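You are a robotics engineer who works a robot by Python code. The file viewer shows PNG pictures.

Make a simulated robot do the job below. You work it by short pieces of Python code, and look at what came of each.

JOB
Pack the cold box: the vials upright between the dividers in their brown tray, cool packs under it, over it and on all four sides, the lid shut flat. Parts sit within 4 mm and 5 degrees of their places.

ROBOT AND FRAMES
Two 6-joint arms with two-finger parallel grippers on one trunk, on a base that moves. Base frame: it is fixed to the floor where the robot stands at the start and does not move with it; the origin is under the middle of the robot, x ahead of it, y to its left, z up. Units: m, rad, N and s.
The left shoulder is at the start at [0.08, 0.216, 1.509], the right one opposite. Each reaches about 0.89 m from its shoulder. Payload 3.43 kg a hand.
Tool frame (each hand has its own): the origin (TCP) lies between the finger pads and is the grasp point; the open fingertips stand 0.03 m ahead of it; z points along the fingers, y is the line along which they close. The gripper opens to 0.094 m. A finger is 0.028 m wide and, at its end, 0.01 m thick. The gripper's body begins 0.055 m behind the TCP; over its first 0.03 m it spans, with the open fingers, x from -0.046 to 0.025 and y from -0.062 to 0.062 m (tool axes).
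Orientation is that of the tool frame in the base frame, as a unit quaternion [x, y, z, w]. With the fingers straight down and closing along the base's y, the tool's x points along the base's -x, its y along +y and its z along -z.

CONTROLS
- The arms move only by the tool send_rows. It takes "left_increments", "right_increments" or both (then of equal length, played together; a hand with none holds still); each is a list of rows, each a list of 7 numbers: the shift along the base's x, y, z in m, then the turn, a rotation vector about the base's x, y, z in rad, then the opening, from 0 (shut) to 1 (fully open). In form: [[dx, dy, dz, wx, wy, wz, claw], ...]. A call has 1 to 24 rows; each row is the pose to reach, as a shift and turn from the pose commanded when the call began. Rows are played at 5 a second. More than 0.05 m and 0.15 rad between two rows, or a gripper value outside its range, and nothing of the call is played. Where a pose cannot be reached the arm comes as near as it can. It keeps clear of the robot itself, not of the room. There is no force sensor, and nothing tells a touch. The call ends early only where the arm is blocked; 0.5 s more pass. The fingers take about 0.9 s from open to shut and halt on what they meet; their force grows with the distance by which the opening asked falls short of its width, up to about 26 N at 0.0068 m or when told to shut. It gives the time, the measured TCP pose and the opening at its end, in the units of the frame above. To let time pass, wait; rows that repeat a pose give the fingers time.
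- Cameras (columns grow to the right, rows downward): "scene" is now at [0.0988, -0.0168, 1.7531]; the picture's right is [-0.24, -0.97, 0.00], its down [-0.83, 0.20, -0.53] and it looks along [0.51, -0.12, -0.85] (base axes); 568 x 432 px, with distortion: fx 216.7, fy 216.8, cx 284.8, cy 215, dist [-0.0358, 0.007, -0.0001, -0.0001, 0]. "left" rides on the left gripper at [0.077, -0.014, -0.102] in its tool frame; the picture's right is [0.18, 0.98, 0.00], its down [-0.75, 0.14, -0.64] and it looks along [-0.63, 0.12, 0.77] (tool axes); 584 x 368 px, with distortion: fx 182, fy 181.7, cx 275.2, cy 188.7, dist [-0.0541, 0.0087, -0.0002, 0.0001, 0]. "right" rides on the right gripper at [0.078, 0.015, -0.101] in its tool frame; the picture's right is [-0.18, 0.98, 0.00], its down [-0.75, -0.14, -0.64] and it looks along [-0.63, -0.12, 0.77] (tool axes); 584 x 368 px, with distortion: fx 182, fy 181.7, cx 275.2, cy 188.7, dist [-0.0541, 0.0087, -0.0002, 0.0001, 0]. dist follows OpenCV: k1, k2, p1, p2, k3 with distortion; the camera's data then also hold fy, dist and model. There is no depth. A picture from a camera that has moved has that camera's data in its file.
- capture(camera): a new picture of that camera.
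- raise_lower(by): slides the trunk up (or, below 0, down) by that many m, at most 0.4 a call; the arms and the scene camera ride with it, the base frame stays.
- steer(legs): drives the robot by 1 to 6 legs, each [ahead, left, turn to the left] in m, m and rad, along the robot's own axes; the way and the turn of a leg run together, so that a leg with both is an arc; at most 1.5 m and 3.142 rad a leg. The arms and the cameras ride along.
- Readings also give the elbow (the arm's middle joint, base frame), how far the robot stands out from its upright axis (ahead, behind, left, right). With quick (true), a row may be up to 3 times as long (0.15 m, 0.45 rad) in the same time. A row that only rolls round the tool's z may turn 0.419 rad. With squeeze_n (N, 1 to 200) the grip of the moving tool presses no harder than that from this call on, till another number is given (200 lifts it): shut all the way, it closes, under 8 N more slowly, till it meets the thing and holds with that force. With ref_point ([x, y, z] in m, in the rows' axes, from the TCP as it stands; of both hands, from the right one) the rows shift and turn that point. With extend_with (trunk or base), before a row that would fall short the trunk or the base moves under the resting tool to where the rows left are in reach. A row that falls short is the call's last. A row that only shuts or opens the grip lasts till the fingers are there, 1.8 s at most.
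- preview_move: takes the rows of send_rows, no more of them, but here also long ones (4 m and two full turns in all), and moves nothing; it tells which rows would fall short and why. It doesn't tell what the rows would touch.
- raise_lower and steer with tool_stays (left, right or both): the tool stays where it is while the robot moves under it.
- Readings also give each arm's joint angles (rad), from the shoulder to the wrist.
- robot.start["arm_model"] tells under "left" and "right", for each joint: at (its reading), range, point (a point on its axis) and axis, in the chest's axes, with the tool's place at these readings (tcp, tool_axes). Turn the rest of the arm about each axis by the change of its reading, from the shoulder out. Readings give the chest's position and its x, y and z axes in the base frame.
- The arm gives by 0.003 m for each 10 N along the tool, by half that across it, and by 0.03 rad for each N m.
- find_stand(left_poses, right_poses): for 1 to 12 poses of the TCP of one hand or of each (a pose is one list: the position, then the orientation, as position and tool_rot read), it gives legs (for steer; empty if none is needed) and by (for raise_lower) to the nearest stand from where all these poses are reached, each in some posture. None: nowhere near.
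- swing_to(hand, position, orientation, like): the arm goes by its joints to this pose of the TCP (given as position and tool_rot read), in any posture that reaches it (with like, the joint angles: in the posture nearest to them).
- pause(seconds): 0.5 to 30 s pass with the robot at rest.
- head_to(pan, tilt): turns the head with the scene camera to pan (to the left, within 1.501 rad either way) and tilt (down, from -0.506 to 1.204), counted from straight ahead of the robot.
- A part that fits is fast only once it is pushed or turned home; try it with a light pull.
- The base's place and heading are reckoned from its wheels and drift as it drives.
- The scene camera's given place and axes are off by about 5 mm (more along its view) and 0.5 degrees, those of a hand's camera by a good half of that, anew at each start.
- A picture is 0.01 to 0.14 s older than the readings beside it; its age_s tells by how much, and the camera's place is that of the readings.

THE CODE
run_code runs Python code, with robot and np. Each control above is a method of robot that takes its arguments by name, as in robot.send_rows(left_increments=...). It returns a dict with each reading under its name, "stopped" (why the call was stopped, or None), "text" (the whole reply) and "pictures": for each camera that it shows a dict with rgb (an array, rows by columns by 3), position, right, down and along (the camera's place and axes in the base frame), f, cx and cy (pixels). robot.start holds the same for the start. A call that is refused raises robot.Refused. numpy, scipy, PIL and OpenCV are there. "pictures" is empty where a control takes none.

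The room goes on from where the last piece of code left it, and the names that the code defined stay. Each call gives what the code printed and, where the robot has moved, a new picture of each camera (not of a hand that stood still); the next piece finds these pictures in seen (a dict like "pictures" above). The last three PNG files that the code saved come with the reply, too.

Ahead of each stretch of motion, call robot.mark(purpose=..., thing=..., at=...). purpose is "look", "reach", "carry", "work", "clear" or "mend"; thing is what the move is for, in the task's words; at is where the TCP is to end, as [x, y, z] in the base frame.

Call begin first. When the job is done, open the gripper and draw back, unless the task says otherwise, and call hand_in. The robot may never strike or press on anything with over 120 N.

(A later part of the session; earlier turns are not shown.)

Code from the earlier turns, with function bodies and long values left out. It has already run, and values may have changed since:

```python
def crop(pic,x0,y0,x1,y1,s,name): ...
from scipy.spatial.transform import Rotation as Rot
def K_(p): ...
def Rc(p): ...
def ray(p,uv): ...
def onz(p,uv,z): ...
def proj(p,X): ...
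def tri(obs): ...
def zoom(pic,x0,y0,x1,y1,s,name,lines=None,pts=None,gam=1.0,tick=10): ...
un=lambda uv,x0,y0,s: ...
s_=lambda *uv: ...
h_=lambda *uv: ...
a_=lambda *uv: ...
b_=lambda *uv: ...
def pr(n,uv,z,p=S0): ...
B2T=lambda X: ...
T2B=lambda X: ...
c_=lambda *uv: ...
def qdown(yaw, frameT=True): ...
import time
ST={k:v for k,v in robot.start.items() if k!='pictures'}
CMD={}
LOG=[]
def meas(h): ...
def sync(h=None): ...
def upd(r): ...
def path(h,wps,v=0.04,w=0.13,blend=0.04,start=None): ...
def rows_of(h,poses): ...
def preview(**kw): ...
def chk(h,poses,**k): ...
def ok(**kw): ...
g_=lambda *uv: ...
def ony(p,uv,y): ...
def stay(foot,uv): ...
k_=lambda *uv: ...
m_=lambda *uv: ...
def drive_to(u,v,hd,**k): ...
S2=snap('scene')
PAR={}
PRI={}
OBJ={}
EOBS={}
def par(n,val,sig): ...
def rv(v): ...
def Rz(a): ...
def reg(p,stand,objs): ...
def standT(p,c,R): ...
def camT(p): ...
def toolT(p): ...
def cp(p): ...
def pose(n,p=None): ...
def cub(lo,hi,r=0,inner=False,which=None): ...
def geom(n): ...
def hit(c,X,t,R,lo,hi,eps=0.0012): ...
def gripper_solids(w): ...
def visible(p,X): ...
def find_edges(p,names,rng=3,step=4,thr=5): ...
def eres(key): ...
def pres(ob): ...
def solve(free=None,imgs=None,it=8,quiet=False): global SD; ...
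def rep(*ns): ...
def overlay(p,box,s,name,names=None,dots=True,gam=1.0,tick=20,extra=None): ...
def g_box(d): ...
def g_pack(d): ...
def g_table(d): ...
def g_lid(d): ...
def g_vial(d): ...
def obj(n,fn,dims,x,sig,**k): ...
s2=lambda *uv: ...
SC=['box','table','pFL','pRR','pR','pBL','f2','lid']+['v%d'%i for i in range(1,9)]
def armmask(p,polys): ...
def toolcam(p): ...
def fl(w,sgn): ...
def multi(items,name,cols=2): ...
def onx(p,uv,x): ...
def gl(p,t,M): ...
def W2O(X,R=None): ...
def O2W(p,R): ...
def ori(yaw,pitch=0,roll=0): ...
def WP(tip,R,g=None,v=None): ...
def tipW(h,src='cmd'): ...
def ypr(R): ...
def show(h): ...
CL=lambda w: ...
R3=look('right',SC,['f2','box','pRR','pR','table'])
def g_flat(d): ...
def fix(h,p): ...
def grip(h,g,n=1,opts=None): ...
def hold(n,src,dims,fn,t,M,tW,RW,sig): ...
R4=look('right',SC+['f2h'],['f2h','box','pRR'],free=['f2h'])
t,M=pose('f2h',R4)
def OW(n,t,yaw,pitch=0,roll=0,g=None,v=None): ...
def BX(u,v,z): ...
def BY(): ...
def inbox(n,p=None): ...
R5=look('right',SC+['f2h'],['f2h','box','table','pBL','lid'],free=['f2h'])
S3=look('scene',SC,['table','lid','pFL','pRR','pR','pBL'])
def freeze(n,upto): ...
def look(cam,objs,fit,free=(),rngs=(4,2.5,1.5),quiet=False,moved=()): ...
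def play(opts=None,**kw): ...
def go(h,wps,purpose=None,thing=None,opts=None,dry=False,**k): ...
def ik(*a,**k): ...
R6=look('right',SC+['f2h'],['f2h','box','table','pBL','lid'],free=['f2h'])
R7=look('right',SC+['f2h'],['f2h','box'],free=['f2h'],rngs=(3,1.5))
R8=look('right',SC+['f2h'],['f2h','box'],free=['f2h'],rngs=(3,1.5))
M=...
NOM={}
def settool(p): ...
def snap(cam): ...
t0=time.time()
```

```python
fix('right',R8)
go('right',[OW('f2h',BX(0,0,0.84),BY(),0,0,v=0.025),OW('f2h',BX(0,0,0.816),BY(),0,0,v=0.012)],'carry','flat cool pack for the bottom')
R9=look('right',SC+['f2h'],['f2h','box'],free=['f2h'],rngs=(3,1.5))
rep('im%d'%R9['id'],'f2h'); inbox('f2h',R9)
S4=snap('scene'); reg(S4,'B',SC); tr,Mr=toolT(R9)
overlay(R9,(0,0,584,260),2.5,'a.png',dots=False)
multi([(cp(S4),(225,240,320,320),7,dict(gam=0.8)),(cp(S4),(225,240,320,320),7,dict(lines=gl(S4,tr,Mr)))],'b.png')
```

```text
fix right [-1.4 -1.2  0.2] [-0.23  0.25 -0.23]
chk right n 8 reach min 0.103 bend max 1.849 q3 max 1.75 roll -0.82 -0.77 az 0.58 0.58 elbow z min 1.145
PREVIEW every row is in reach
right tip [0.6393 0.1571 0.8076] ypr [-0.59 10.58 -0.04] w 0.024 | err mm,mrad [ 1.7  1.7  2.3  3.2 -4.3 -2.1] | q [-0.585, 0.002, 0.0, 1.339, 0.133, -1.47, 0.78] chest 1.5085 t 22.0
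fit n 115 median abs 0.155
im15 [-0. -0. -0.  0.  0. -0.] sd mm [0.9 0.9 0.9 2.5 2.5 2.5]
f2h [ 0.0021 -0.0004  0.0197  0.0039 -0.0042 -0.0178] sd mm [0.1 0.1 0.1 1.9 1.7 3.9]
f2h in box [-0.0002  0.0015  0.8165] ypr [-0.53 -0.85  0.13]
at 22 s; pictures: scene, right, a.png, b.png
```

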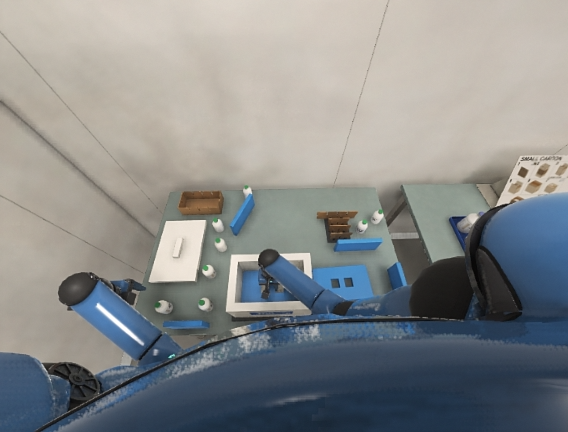

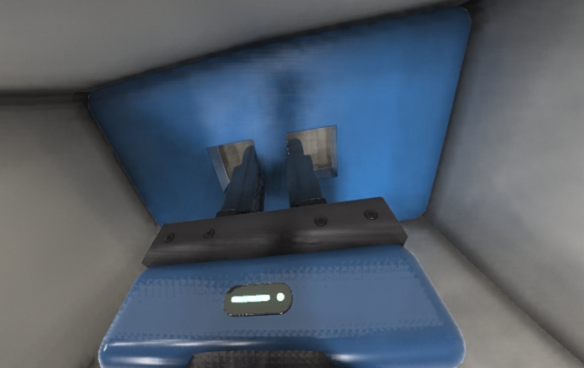

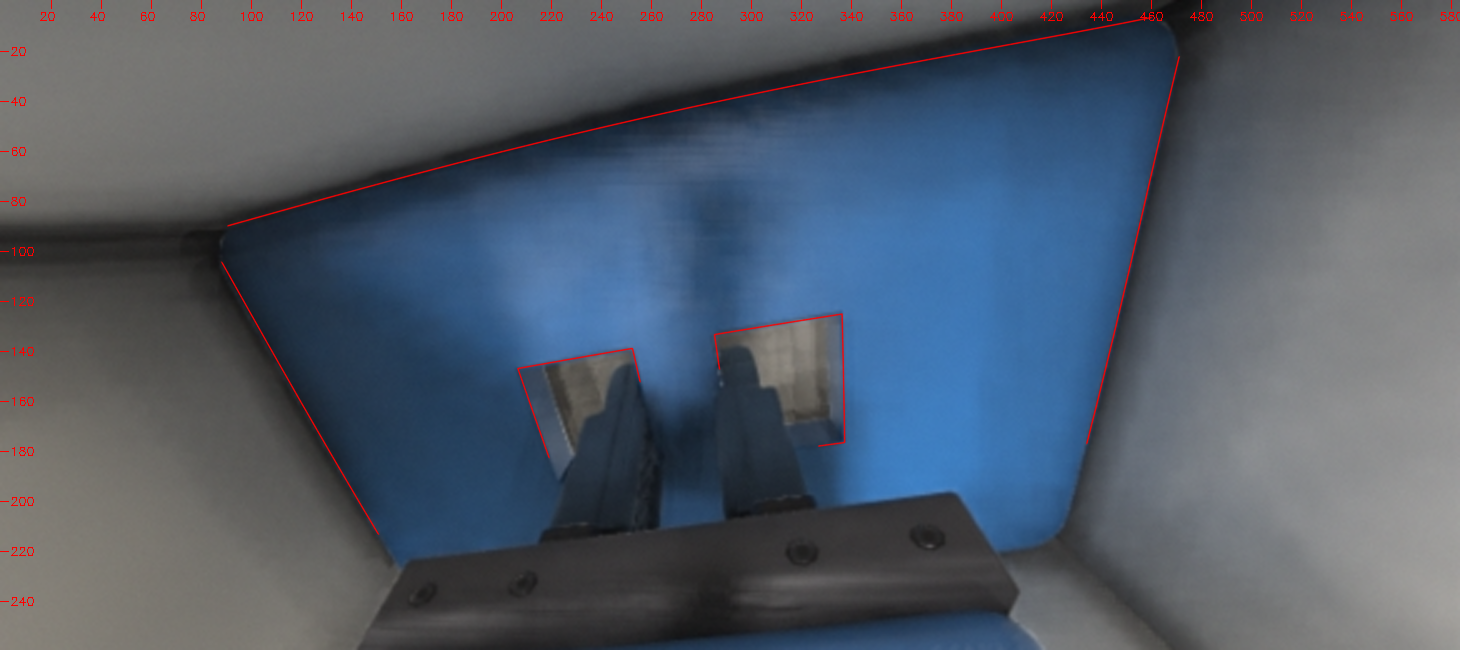

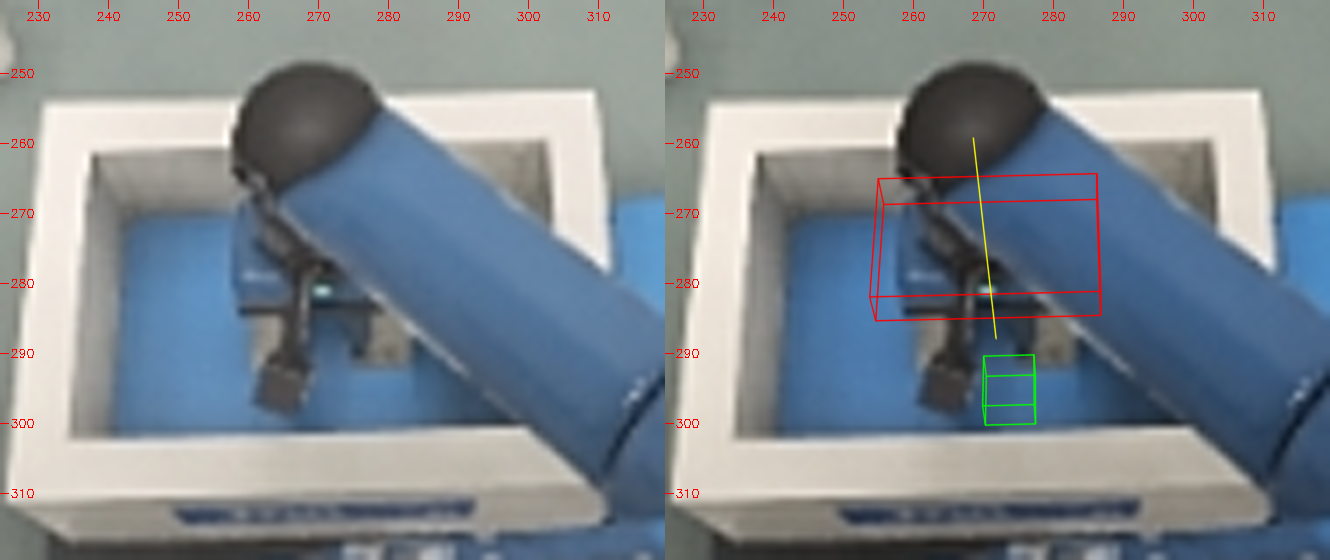

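```python
def autolean(h,pl,lim=1.965):
    """lean the tool outward from the shoulder just enough to keep the wrist off its stop"""
    bx,by,bh=ST['robot x, y, heading']; sh=np.array([bx,by,0])+Rz(bh)@np.array([0.0797,0.2156 if h=='left' else -0.2156,0])
    need=[];axs=[]
    for p,R,g in pl:
        d=p-sh; d[2]=0; d/=np.linalg.norm(d); ax=np.cross(d,[0,0,1.]); a=0
        while ik(h,p,Rot.from_rotvec(ax*a)*R)['bend']>lim and a<0.7: a+=0.004
        need.append(a);axs.append(ax)
    need=np.array(need); sm=need.copy()
    for i in range(len(pl)-1): sm[i]=max(need[j]-0.035*abs(i-j) for j in range(len(pl)))
    if sm.max()>0: print('lean deg',np.round(np.degrees(sm),1))
    return [(p,Rot.from_rotvec(ax*a)*R,g) for (p,R,g),ax,a in zip(pl,axs,sm)]
def go(h,wps,purpose=None,thing=None,opts=None,dry=False,lean=True,**k):
    pl=path(h,wps,**k)
    if lean: pl=autolean(h,pl)
    chk(h,pl); I=[ik(h,p,R) for p,R,g in pl[1:] or pl]
    if not ok(**{h:pl}) or max(i['bend'] for i in I)>1.995 or min(i['reach'] for i in I)<0.004:
        print([ (i['bend'],i['reach']) for i in I]); raise RuntimeError('not in reach')
    if dry: return pl
    if purpose: robot.mark(purpose=purpose,thing=thing,at=[float(x) for x in pl[-1][0]])
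    return play(opts=opts,**{h:pl})
def rel(h,d,g=None,v=None,R=None):
    t,M=tipW(h); return WP(t+np.array(d,float),M if R is None else R,g,v)
go('right',[rel('right',[0,-0.0008,-0.0185],None,0.008)],'carry','flat cool pack for the bottom')
robot.mark(purpose='clear',thing='flat cool pack for the bottom',at=[float(x) for x in CMD['right'][0]])
grip('right',CL(0.040))
R10=snap('right')
p=PAR['pRR']; Rp=ori(np.degrees(p[3])-90); top=p[2]+PAR['dshort'][2]; print(p,top)
go('right',[rel('right',[0,0,0.05],None,0.03),WP(BX(0,-0.01,0.92),ori(-0.3,7)),WP(BX(0,-0.05,0.975),ori(-0.3,2)),WP([0.64,-0.1,0.98],ori(-0.3,0)),WP([p[0],p[1]+0.03,0.92],Rp),WP([p[0],p[1],0.885],Rp),WP([p[0],p[1],top-0.0125],Rp,None,0.02)],'reach','short cool pack')
obj('f2b',g_flat,'dflat',np.r_[BX(0,0,0.799),PAR['box'][3],0,0],[.002,.002,.003,.01,0,0]); SC.append('f2b')
R11=look('right',SC,['pRR','table']); rep('im%d'%R11['id']); t,M=toolT(R11); print('pack in tool',(pose('pRR')[0]+[0,0,PAR['dshort'][2]]-t)@M)
S5=look('scene',SC,['box','f2b','lid','pFL','pBL'],free=['f2b']); inbox('f2b')
overlay(R11,(0,0,584,260),2.5,'a.png'); overlay(S5,(215,240,330,325),8,'b.png',dots=False)
```

```text
chk right n 4 reach min 0.088 bend max 1.46 q3 max 1.32 roll -0.76 -0.76 az 0.57 0.58 elbow z min 1.146
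PREVIEW every row is in reach
right tip [0.6393 0.155  0.7901] ypr [-0.48 10.7  -0.05] w 0.024 | err mm,mrad [ 1.7  0.4  3.3  3.1 -2.3 -0.2] | q [-0.578, 0.024, 0.0, 1.257, 0.134, -1.417, 0.764] chest 1.5075 t 23.0
right tip [0.64   0.155  0.7913] ypr [-0.47 10.25  0.02] w 0.0392 | err mm,mrad [  2.4   0.3   4.5   4.3 -10.1  -0.3] | q [-0.581, 0.021, 0.0, 1.264, 0.129, -1.41, 0.77] chest 1.5073 t 23.8
[ 0.643  -0.389   0.7514  1.5645  0.      0.    ] 0.8519720912355954
chk right n 22 reach min 0.104 bend max 1.905 q3 max 2.28 roll -0.81 0.98 az -1.19 0.58 elbow z min 1.143
PREVIEW right hand would fall short: row 12, 13, 14, 15, 16, 17, 18, 19, 20, 21, 22 (row 12: the arm would meet the robot's body; short by 0.015 m and 0.0 rad; another posture of the arm reaches the last pose; with extend_with the robot looks for a place from which the rows are in reach)
[(1.578, 0.129), (1.679, 0.163), (1.779, 0.2), (1.856, 0.239), (1.901, 0.276), (1.905, 0.296), (1.89, 0.311), (1.873, 0.321), (1.86, 0.328), (1.85, 0.329), (1.835, 0.321), (1.819, 0.306), (1.805, 0.288), (1.791, 0.267), (1.773, 0.243), (1.75, 0.218), (1.705, 0.188), (1.619, 0.156), (1.547, 0.137), (1.483, 0.122), (1.457, 0.116)]
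Traceback (most recent call last):
  File "code26", line 30, in <module>
    go('right',[rel('right',[0,0,0.05],None,0.03),WP(BX(0,-0.01,0.92),ori(-0.3,7)),WP(BX(0,-0.05,0.975),ori(-0.3,2)),WP([0.64,-0.1,0.98],ori(-0.3,0)),WP([p[0],p[1]+0.03,0.92],Rp),WP([p[0],p[1],0.885],Rp),WP([p[0],p[1],top-0.0125],Rp,None,0.02)],'reach','short cool pack')
    ~~^^^^^^^^^^^^^^^^^^^^^^^^^^^^^^^^^^^^^^^^^^^^^^^^^^^^^^^^^^^^^^^^^^^^^^^^^^^^^^^^^^^^^^^^^^^^^^^^^^^^^^^^^^^^^^^^^^^^^^^^^^^^^^^^^^^^^^^^^^^^^^^^^^^^^^^^^^^^^^^^^^^^^^^^^^^^^^^^^^^^^^^^^^^^^^^^^^^^^^^^^^^^^^^^^^^^^^^^^^^^^^^^^^^^^^^^^^^^^^^^^^^^^^^^^^^^^^^^^^^^^^^^^
  File "code26", line 19, in go
    print([ (i['bend'],i['reach']) for i in I]); raise RuntimeError('not in reach')
                                                 ^^^^^^^^^^^^^^^^^^^^^^^^^^^^^^^^^^
RuntimeError: not in reach
at 24 s; pictures: scene, right
```

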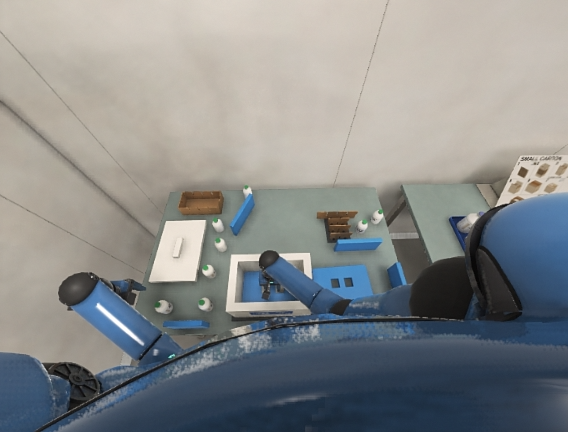

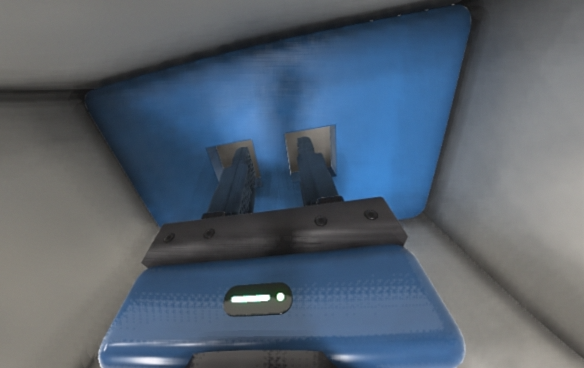

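```python
go('right',[rel('right',[0,0,0.05],None,0.03),WP(BX(0,-0.005,0.915),ori(-0.3,7)),WP(BX(0.02,-0.04,0.975),ori(-0.3,2)),WP([0.73,-0.05,0.98],ori(-0.3,0)),WP([0.72,-0.22,0.96],ori(-0.3,0)),WP([p[0]+0.01,p[1]+0.03,0.915],Rp),WP([p[0],p[1],0.885],Rp),WP([p[0],p[1],top-0.0125],Rp,None,0.02)],'reach','short cool pack')
obj('f2b',g_flat,'dflat',np.r_[BX(0,0,0.799),PAR['box'][3],0,0],[.002,.002,.003,.01,0,0]); SC.append('f2b')
R11=look('right',SC,['pRR','table']); rep('im%d'%R11['id']); t,M=toolT(R11); print('pack in tool',(pose('pRR')[0]+[0,0,PAR['dshort'][2]]-t)@M)
S5=look('scene',SC,['box','f2b','lid','pFL','pBL'],free=['f2b']); inbox('f2b')
overlay(R11,(0,0,584,260),2.5,'a.png'); overlay(S5,(215,240,330,325),8,'b.png',dots=False)
```

```text
chk right n 23 reach min 0.104 bend max 1.921 q3 max 2.09 roll -0.81 0.98 az -1.19 0.59 elbow z min 1.143
PREVIEW every row is in reach
right tip [ 0.6423 -0.3894  0.8415] ypr [-0.16 -0.09  0.13] w 0.0399 | err mm,mrad [-0.6 -0.4  2.   2.3 -1.7  3.6] | q [1.199, 0.044, 0.0, 1.417, 0.003, -1.463, -0.988] chest 1.5088 t 28.9
fit n 112 median abs 0.286
im18 [-0.0013 -0.0011  0.0007 -0.0005  0.0019  0.003 ] sd mm [0.3 0.5 0.6 1.9 1.5 1.6]
pack in tool [-0.0008  0.0015  0.018 ]
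fit n 281 median abs 0.203
f2b in box [ 0.0017 -0.0018  0.8033] ypr [0.03 0.   0.  ]
at 29 s; pictures: scene, right, a.png, b.png
```

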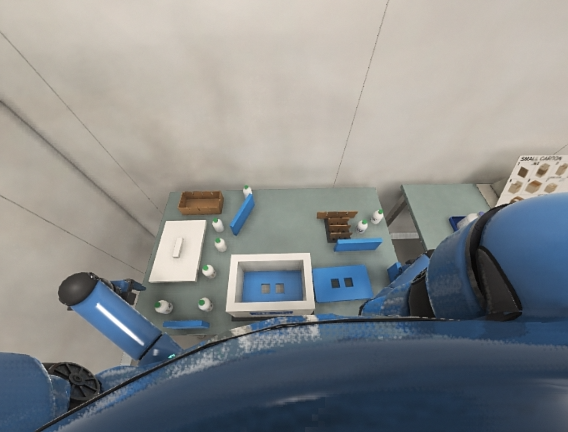

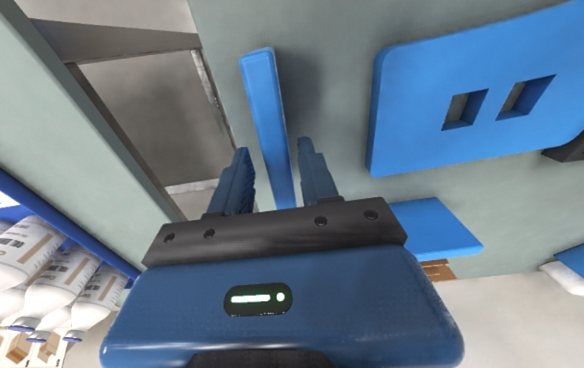

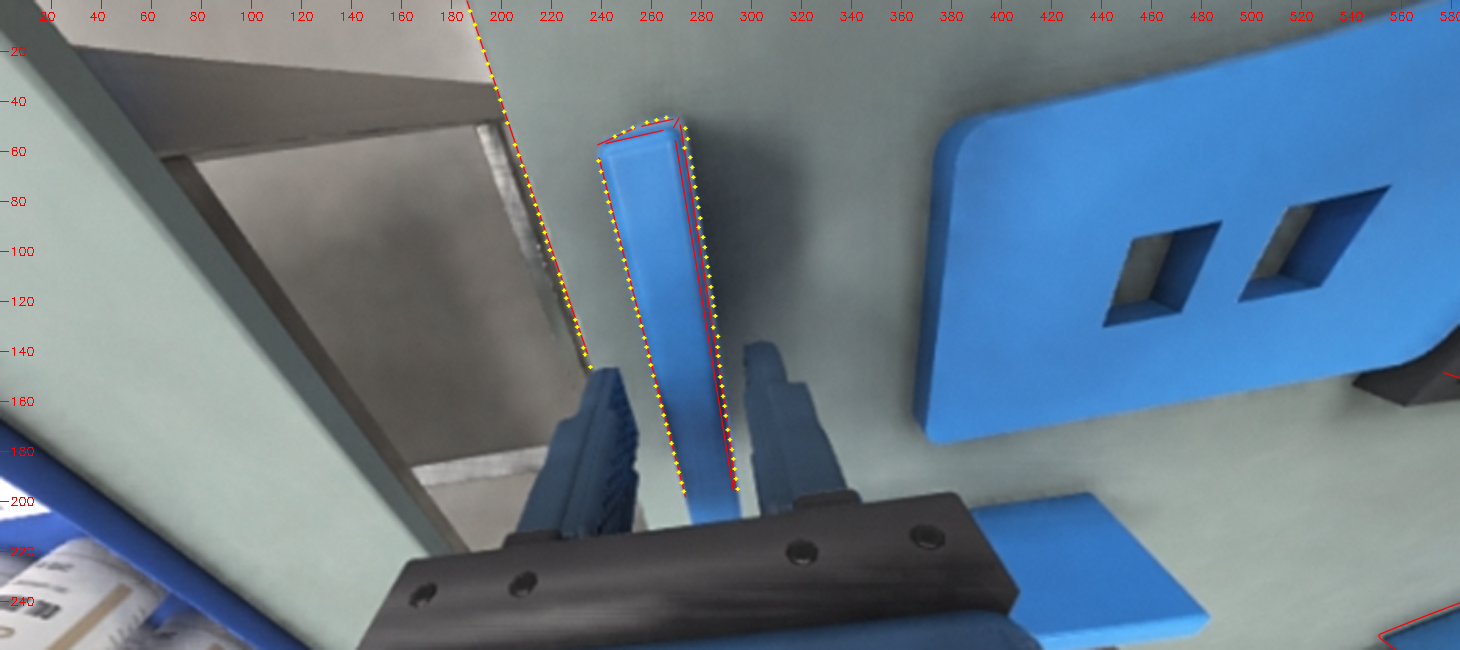

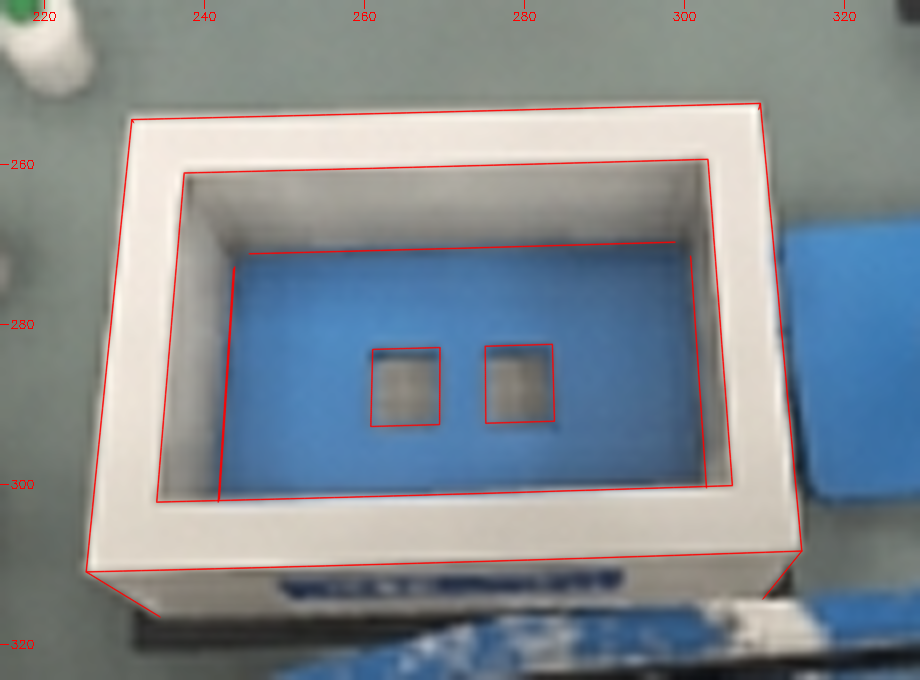

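```python
k=dict(gam=0.7)
multi([(p,(195,110,350,200),4.5,k) for p in (R3,R4,R5,R6)],'a.png',2)
multi([(p,(300,235,400,320),6) for p in (S2,S3,S4,S5)],'b.png',2)
zoom(R11,350,0,584,200,6,'c.png',gam=0.8)
```

```text
at 29 s; pictures: a.png, b.png, c.png
```

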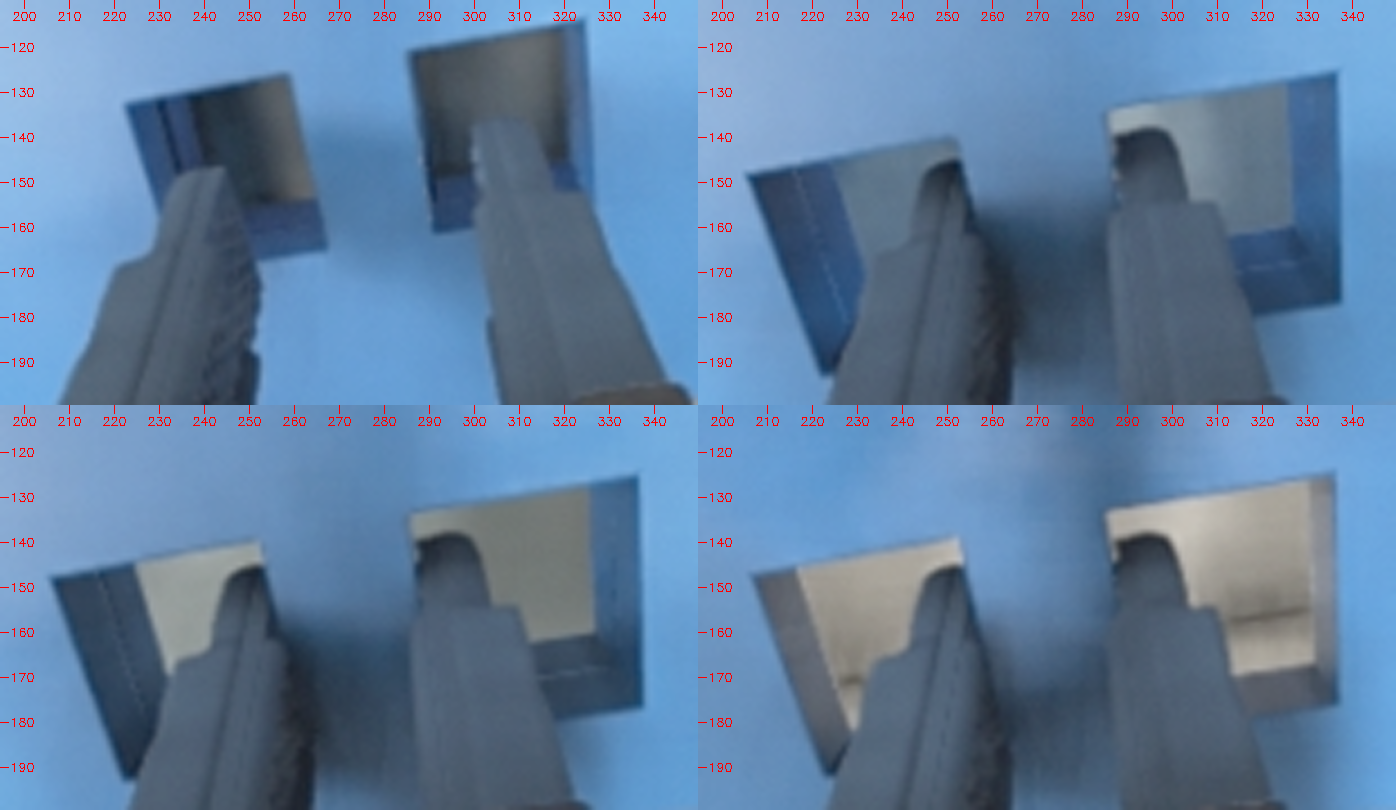

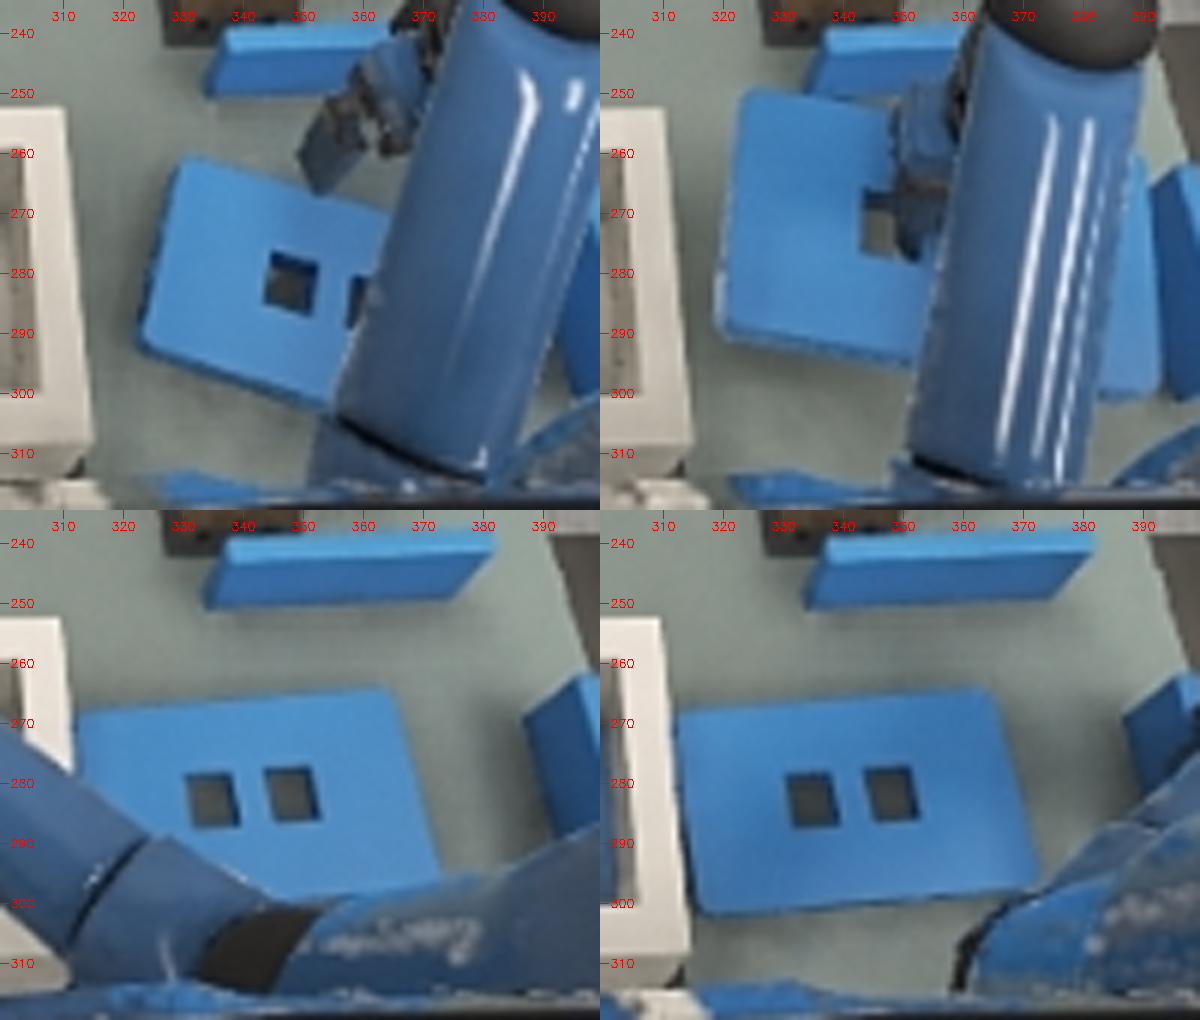

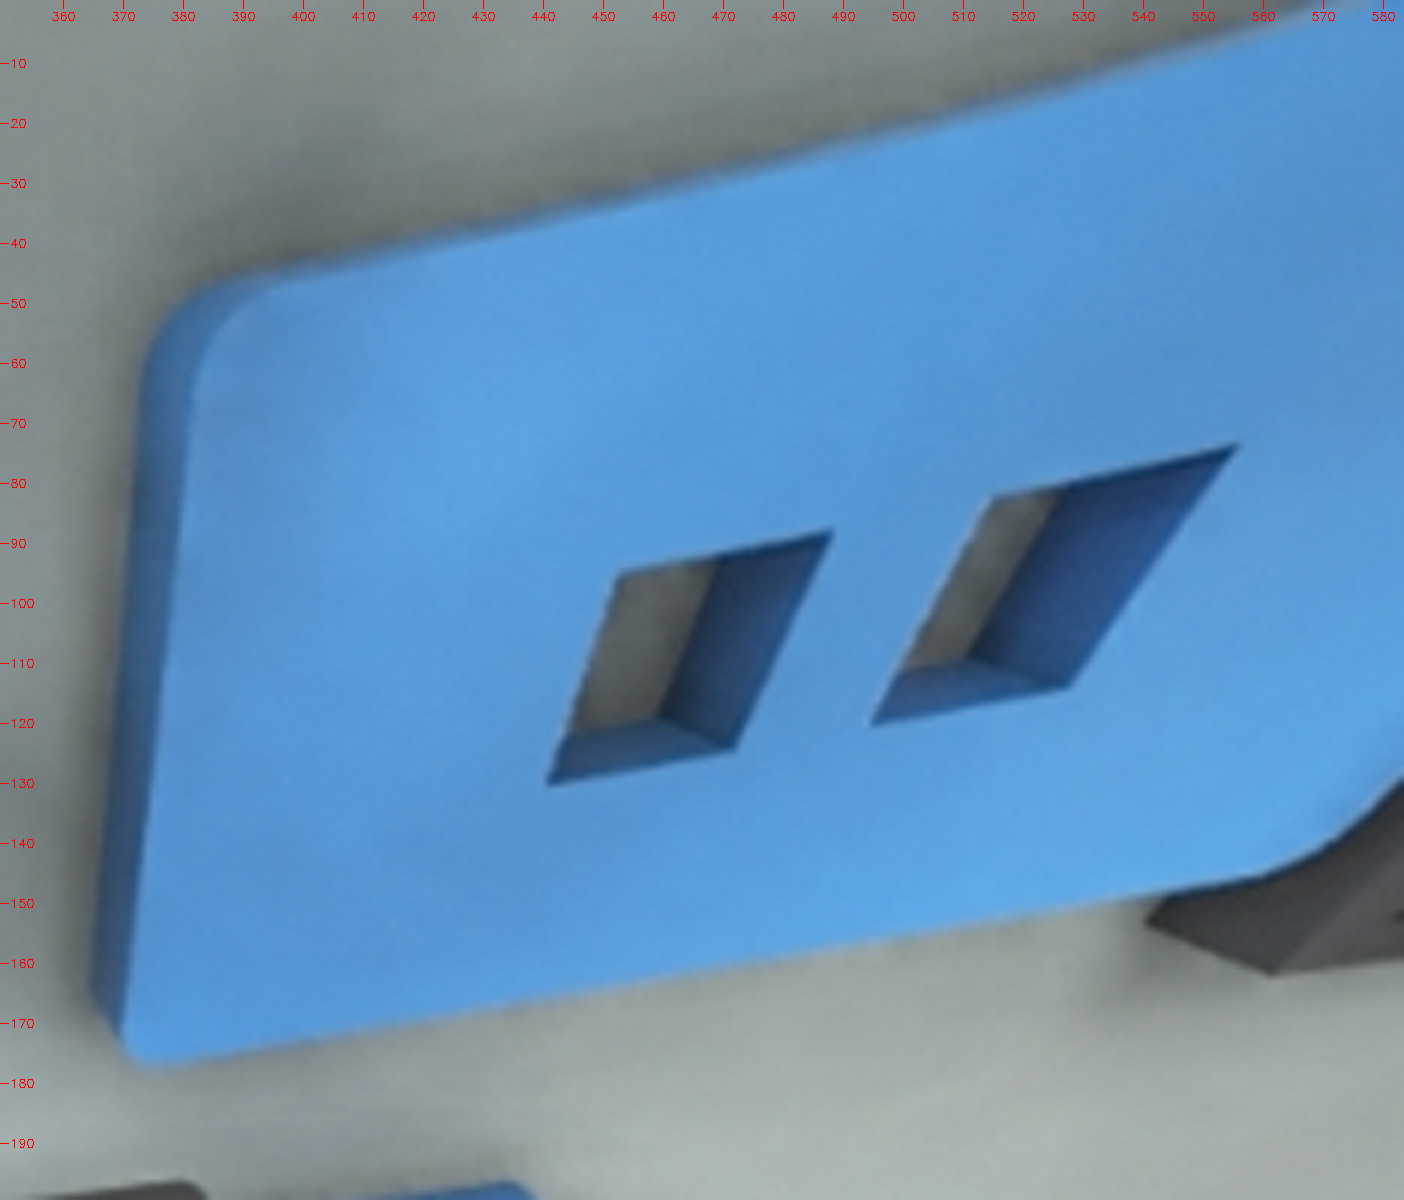

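```python
def g_flat(d):
    a,b,h,r,hw,y0,y1=d
    E=[]
    for A,B,_,n1,n2 in cub([-a,-b,-h],[a,b,0],which=['top']):
        e=(B-A)/np.linalg.norm(B-A); E.append((A+0.008*e,B-0.008*e,0,n1,n2))
    E+=cub([-hw,y0,-h],[hw,y1,0],which=['top'])+cub([-hw,-y1,-h],[hw,-y0,0],which=['top'])
    return E,[([-a,-b,-h],[a,b,0])]
def g_flat2(d):
    a,b,h,r,hw,y0,y1=d; E,_=g_flat(d)
    E+=cub([-hw,y0,-h],[hw,y1,0],which=['bot'])+cub([-hw,-y1,-h],[hw,-y0,0],which=['bot'])
    for A,B,_,n1,n2 in cub([-a,-b,-h],[a,b,0],which=['bot']):
        e=(B-A)/np.linalg.norm(B-A); E.append((A+0.008*e,B-0.008*e,0,n1,n2))
    S=[([-a,-b,-h],[-hw,b,0]),([hw,-b,-h],[a,b,0]),([-a,-b,-h],[a,-y1,0]),([-a,y1,-h],[a,b,0]),([-a,-y0,-h],[a,y0,0])]
    return E,S
PRI['dflat'][1][2]=0.004
q=cp(R11); print([onz(q,uv,0.77) for uv in [(452,94.5),(488.5,87.5),(472,124.5),(440.5,130.5),(514.5,82.5),(556,73),(528,114),(494.5,120.3)]])
c=np.mean([onz(q,uv,0.77) for uv in [(452,94.5),(488.5,87.5),(472,124.5),(440.5,130.5),(514.5,82.5),(556,73),(528,114),(494.5,120.3)]],0)
obj('f1',g_flat2,'dflat',np.r_[c,0.02,0,0],[.02,.02,.01,.1,.03,.03]); SC.append('f1')
R11['objs'].append('f1'); S5['objs'].append('f1'); R6['objs'].append('f1')
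for n in ('f2h@13','f2h@14','f2h@15'): OBJ[n]['fn']=g_flat2
freeze('box',R6['id']); PRI['box']=(PAR['box'].copy(),np.array([.003,.003,0,.01,0,0]))
for k_ in [k_ for k_ in EOBS if k_[1]=='f2b']: EOBS.pop(k_)
for rng in (5,3,1.5):
    find_edges(R11,['f1'],rng=rng); find_edges(S5,['f1'],rng=min(rng,2))
    for p_,n in ((R6,'f2h@13'),(R7,'f2h@14'),(R8,'f2h@15')): find_edges(p_,[n],rng=min(rng,3))
    solve(free=['f1','dflat','f2h@13','f2h@14','f2h@15'])
solve(); rep('f1','dflat','box','box@%d'%R6['id'],'dbox','f2','table','dtip','camright','pRR','dshort','f2h@10','f2h@13')
overlay(R11,(330,0,584,200),5,'a.png')
```

```text
[array([ 0.641 , -0.1998,  0.77  ]), array([ 0.64  , -0.1631,  0.77  ]), array([ 0.6801, -0.1613,  0.77  ]), array([ 0.6816, -0.1973,  0.77  ]), array([ 0.6394, -0.138 ,  0.77  ]), array([ 0.6376, -0.1021,  0.77  ]), array([ 0.678 , -0.1003,  0.77  ]), array([ 0.6792, -0.1361,  0.77  ])]
fit n 2185 median abs 0.149
fit n 2195 median abs 0.146
fit n 2164 median abs 0.147
fit n 6019 median abs 0.149
f1 [ 0.6589 -0.1525  0.7723  0.0362 -0.0031 -0.0049] sd mm [0.6 0.6 1.  2.3 2.8 3.7]
dflat [0.0739 0.1256 0.0194 0.     0.02   0.0121 0.0482] sd mm [0.1 0.2 0.2 0.  0.1 0.1 0.1]
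box [ 0.6375  0.1555  0.75   -0.0032  0.      0.    ] sd mm [0.5 0.5 0.  1.3 0.  0. ]
box@12 [ 0.637   0.154   0.75   -0.0048  0.      0.    ] sd mm [0.5 0.5 0.  1.4 0.  0. ]
dbox [0.1042 0.1558 0.0282 0.184  0.0292] sd mm [0.2 0.2 0.1 0.5 0.6]
f2 [ 0.6444 -0.2047  0.7919 -0.3383  0.      0.    ] sd mm [0.5 0.5 0.6 1.5 0.  0. ]
table [ 0.8428  0.1526  0.75   -0.0043  0.      0.    ] sd mm [0.7 0.6 0.6 1.1 0.  0. ]
dtip [0.0132 0.0315 0.0465] sd mm [0.1 0.6 0.2]
camright [ 0.0007  0.0026  0.0029  0.0003  0.0015 -0.0044] sd mm [0.2 0.4 0.6 1.1 1.1 1.2]
pRR [ 0.6432 -0.3885  0.7521  1.5625  0.      0.    ] sd mm [0.6 0.6 0.6 2.6 0.  0. ]
dshort [0.019  0.1462 0.1001 0.003 ] sd mm [0.2 0.4 0.4 0. ]
f2h@10 [ 0.0025 -0.0004  0.0178 -0.0015  0.0002 -0.0037] sd mm [0.4 0.2 0.5 1.6 1.5 3.4]
f2h@13 [ 0.002  -0.0006  0.0198 -0.0021 -0.003  -0.0103] sd mm [0.4 0.2 0.5 1.6 1.5 3.2]
at 29 s; pictures: a.png
```

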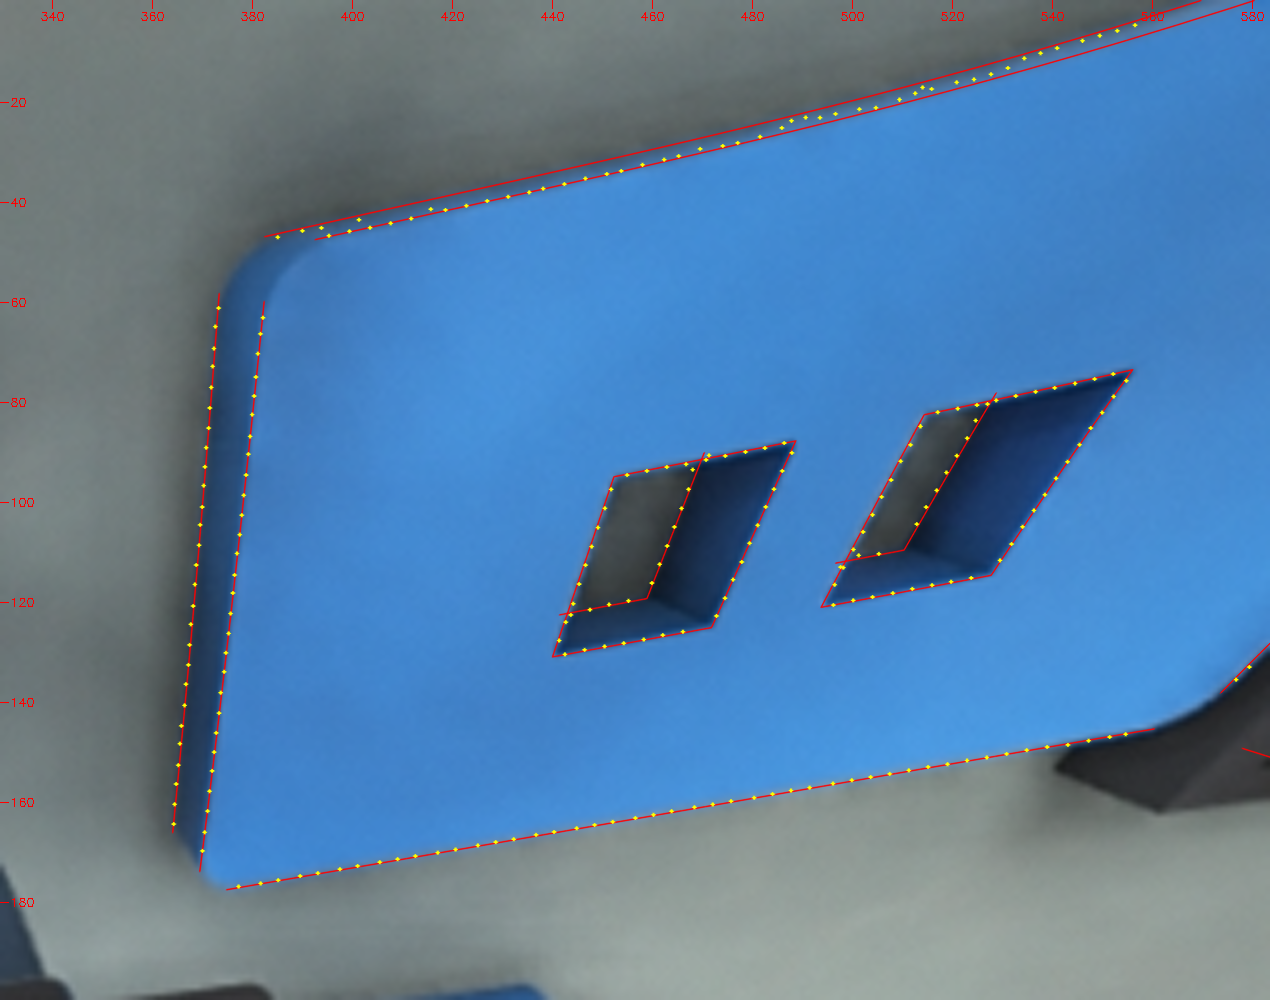

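```python
PAR['f2b'][:]=np.r_[BX(0,0,0.7986),PAR['box'][3],0,0]
fix('right',R11)
robot.mark(purpose='reach',thing='short cool pack',at=[float(x) for x in CMD['right'][0]])
tW,RW=tipW('right'); grip('right',0)
def hold(n,src,h,tW,RW,sig,center=True):
    t,M=pose(src); c=tW-0.03*RW[:,2]; x=RW.T@(t-c); R0=RW.T@M
    if center:
        x[1]=0; R0=np.round(R0) if abs(np.abs(R0).max(0)-1).max()<0.003 else R0
    obj(n,OBJ[src]['fn'],OBJ[src]['dims'],np.r_[x,0,0,0],sig,hand=True,R0=R0); SC.remove(src); print(n,x)
hold('sLh','pRR','right',tW,RW,[.002,.0007,.002,.01,.01,.02])
IU,IV=PAR['dbox'][0]-PAR['dbox'][2],PAR['dbox'][1]-PAR['dbox'][2]; RIM=0.75+PAR['dbox'][3]; print(IU,IV,RIM)
p=PAR['pRR']; y0=np.degrees(p[3]); by=BY()
go('right',[OW('sLh',[p[0],p[1],0.80],y0,v=0.03),OW('sLh',[0.68,-0.35,0.90],y0),OW('sLh',[0.74,-0.18,0.955],90),OW('sLh',[0.73,0.0,0.962],90,-2),OW('sLh',BX(0.01,0.07,0.96),90+by,-7),OW('sLh',BX(0,0.105,0.945),90+by,-8,v=0.025)],'carry','short cool pack')
R12=look('right',SC+['sLh'],['sLh','box','lid','f1'],free=['sLh'])
rep('im%d'%R12['id'],'sLh'); inbox('sLh',R12)
overlay(R12,(60,0,584,260),2.8,'a.png')
```

```text
fix right [-0.6 -0.9  1.2] [ 0.09 -0.11  0.21]
right tip [ 0.6427 -0.3888  0.8416] ypr [-0.29 -0.55  0.21] w 0.0196 | err mm,mrad [ 0.3  1.1  0.9 -0.1 -7.6 -0.4] | q [1.203, 0.04, 0.0, 1.421, 0.012, -1.461, -0.993] chest 1.5088 t 29.8
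sLh [-0.0006  0.      0.1186]
0.07595769769606353 0.1275552558372872 0.9340451374222304
lean deg [0.  0.  0.  0.  0.  1.1 3.1 5.1 7.1 8.5 8.9 8.9 9.2 8.9 8.5 7.6 6.6 5.7 4.6 2.8 0.7 0. ]
chk right n 22 reach min 0.129 bend max 1.965 q3 max 2.31 roll -1.03 0.99 az -1.2 0.78 elbow z min 1.145
PREVIEW every row is in reach
right tip [0.6406 0.2496 1.0365] ypr [-0.14 -0.52  8.11] w 0.0196 | err mm,mrad [ 3.3  1.4  3.8  1.9 -9.1  0.8] | q [-0.794, 0.066, 0.0, 2.002, 0.073, -1.944, 1.031] chest 1.5088 t 34.7
fit n 577 median abs 0.172
im20 [-0.0013 -0.0022 -0.0012  0.0004  0.0002 -0.0009] sd mm [0.2 0.3 0.1 0.8 0.4 0.4]
sLh [ 0.0006  0.0001  0.1181 -0.0026 -0.0059  0.0117] sd mm [0.2 0.2 1.9 3.8 4.1 3.1]
sLh in box [-0.0011  0.105   0.9475] ypr [90.37 -8.32  0.2 ]
at 35 s; pictures: scene, right, a.png
```

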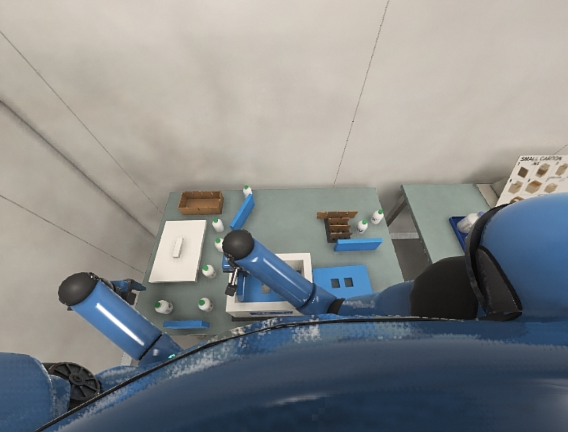

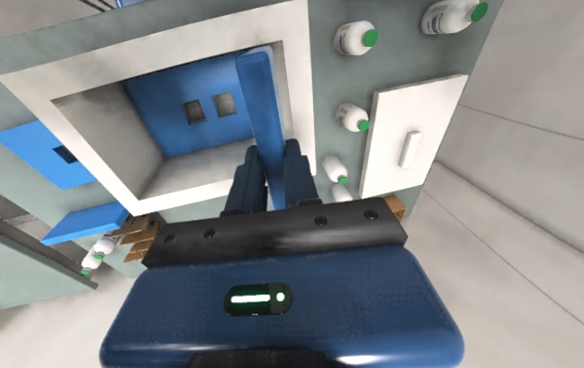

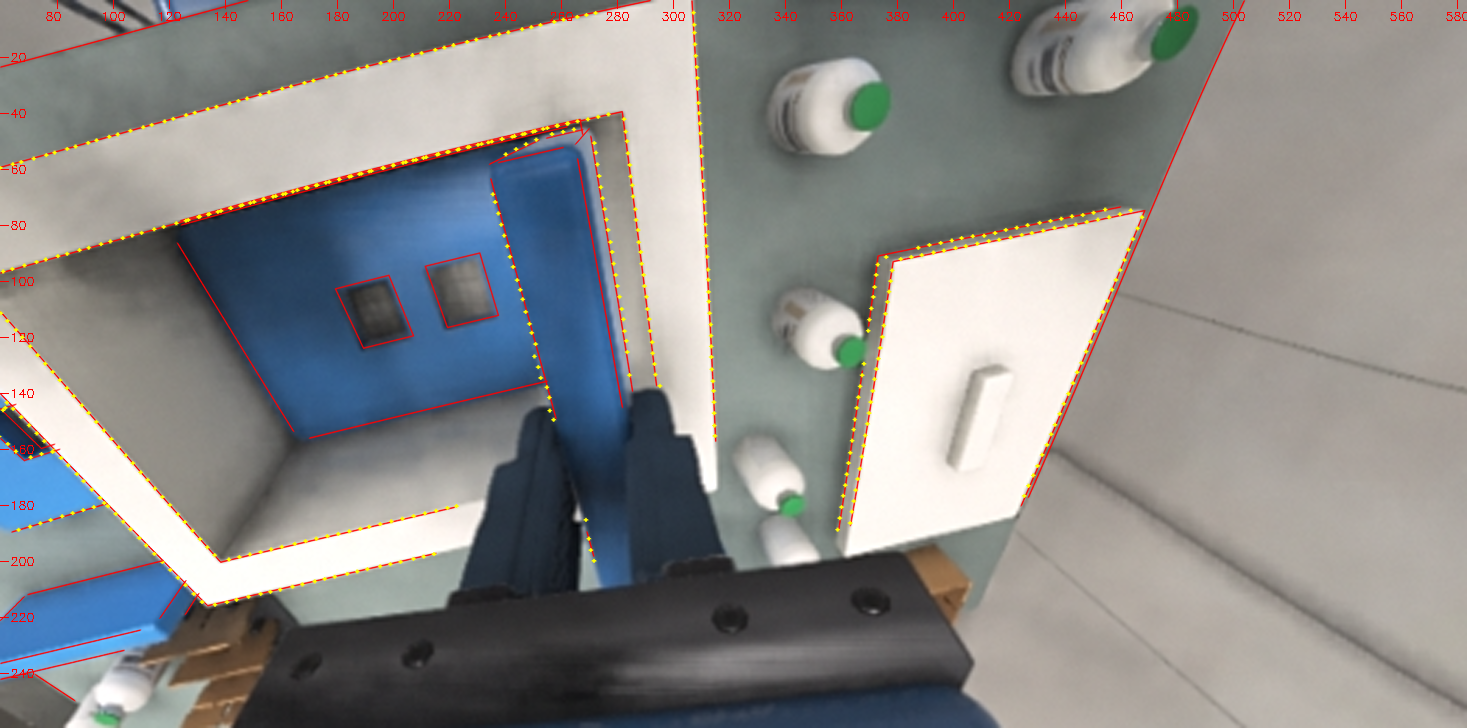

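```python
fix('right',R12)
go('right',[OW('sLh',BX(0,0.106,0.935),90+by,-8,v=0.006),OW('sLh',BX(0,0.108,0.90),90+by,-8,v=0.02),OW('sLh',BX(0,0.110,0.84),90+by,-8,v=0.03),OW('sLh',BX(0,0.1145,0.810),90+by,-8,v=0.015)],'carry','short cool pack')
R13=look('right',SC+['sLh'],['sLh','box','lid','f1'],free=['sLh'])
rep('im%d'%R13['id'],'sLh'); inbox('sLh',R13)
overlay(R13,(60,0,584,260),2.8,'a.png')
```

```text
fix right [-0.5 -0.   2. ] [ 0.15 -0.45 -0.01]
chk right n 9 reach min 0.159 bend max 1.933 q3 max 2.0 roll -1.03 -1.02 az 0.79 0.81 elbow z min 1.147
PREVIEW every row is in reach
right tip [0.6412 0.2584 0.8975] ypr [-0.7  -0.52  7.88] w 0.0196 | err mm,mrad [ 3.8  0.2  0.2  3.8  2.2 -4.9] | q [-0.805, 0.031, 0.0, 1.599, 0.065, -1.508, 1.021] chest 1.5088 t 36.9
fit n 427 median abs 0.155
im21 [-0.0022 -0.0028  0.0002 -0.0025 -0.0014 -0.0011] sd mm [0.1 0.2 0.1 0.8 0.3 0.4]
sLh [ 0.0006  0.0004  0.1182 -0.005  -0.0056  0.0106] sd mm [0.2 0.2 1.9 3.5 4.1 3. ]
sLh in box [0.0012 0.1152 0.808 ] ypr [90.03 -8.22 -0.06]
at 37 s; pictures: scene, right, a.png
```

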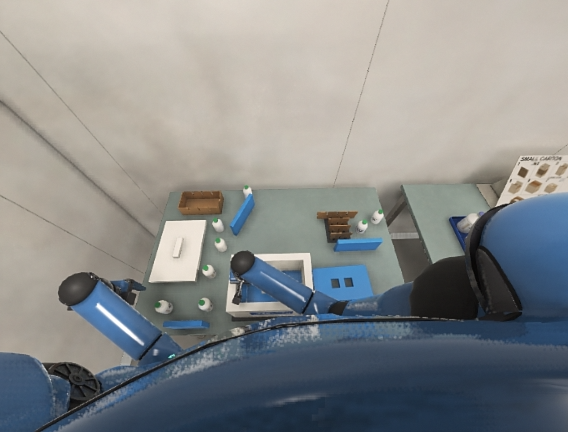

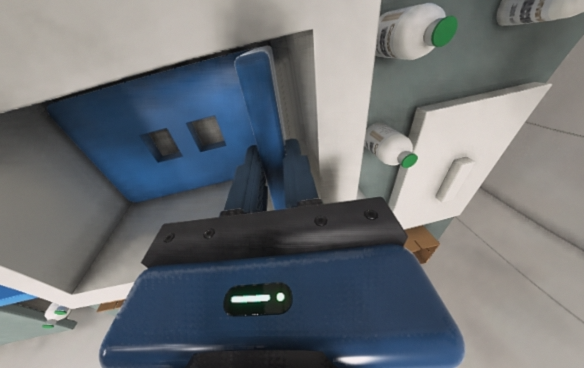

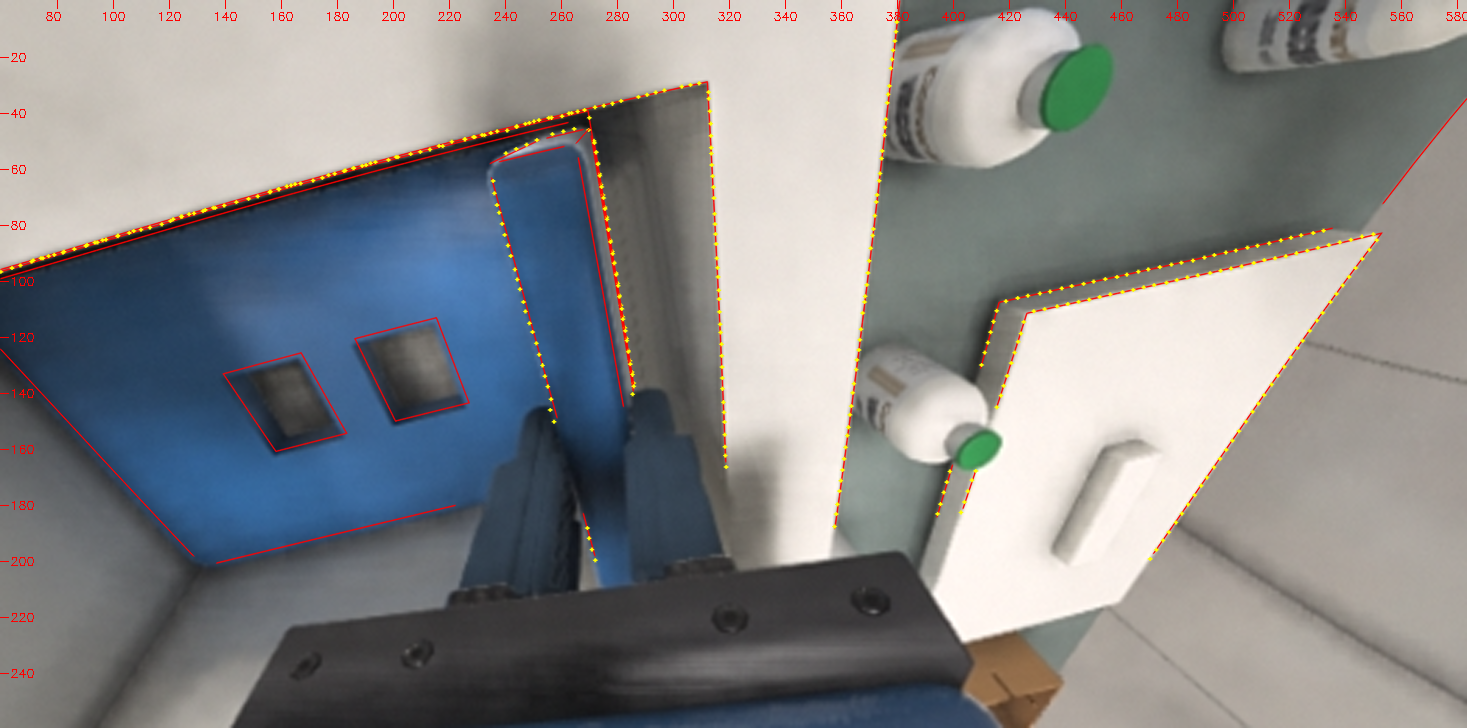

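```python
fix('right',R13)
go('right',[OW('sLh',BX(0.0003,0.1162,0.7992),90+by,-8,v=0.005)],'carry','short cool pack')
robot.mark(purpose='clear',thing='short cool pack',at=[float(x) for x in CMD['right'][0]+[0,0,0.08]])
grip('right',CL(0.024))
go('right',[rel('right',[0,0,0.022],None,0.008),rel('right',[0,-0.005,0.055],None,0.025),WP(BX(0.0,0.03,0.985),ori(5,0,0),CL(0.04))],'clear','short cool pack')
obj('sL',g_pack,'dshort',np.r_[BX(0,0.116,0.7986),np.pi/2+PAR['box'][3],0,0],[.003,.005,.001,.03,0,0]); SC.append('sL')
R14=look('right',SC,['sL','box','lid','f1'],free=['sL']); inbox('sL')
overlay(R14,(60,0,584,260),2.8,'a.png')
```

```text
fix right [ 1.2  0.  -2. ] [-0.11  0.02  0.24]
chk right n 2 reach min 0.15 bend max 1.492 q3 max 1.59 roll -1.02 -1.02 az 0.81 0.81 elbow z min 1.147
PREVIEW every row is in reach
right tip [0.6388 0.2593 0.8894] ypr [-0.46 -0.41  7.28] w 0.0196 | err mm,mrad [ 1.  -0.2  2.8 -7.   2.8  1.4] | q [-0.815, 0.038, 0.0, 1.569, 0.058, -1.494, 1.028] chest 1.509 t 37.5
right tip [0.6388 0.2573 0.8876] ypr [-0.46 -0.41  7.28] w 0.024 | err mm,mrad [ 1.  -2.2  1.  -7.   2.8  1.4] | q [-0.813, 0.035, 0.0, 1.567, 0.059, -1.487, 1.026] chest 1.5088 t 39.1
chk right n 8 reach min 0.153 bend max 1.923 q3 max 1.97 roll -1.02 -0.85 az 0.73 0.81 elbow z min 1.145
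PREVIEW every row is in reach
right tip [0.6366 0.1858 0.9867] ypr [4.82 0.24 0.09] w 0.0399 | err mm,mrad [-1.1  0.3  1.7  1.1  4.3 -3.2] | q [-0.742, -0.038, 0.0, 1.967, 0.002, -1.93, 0.864] chest 1.5082 t 41.3
fit n 611 median abs 0.171
sL in box [-0.0018  0.1145  0.7989] ypr [89.77  0.    0.  ]
at 41 s; pictures: scene, right, a.png
```

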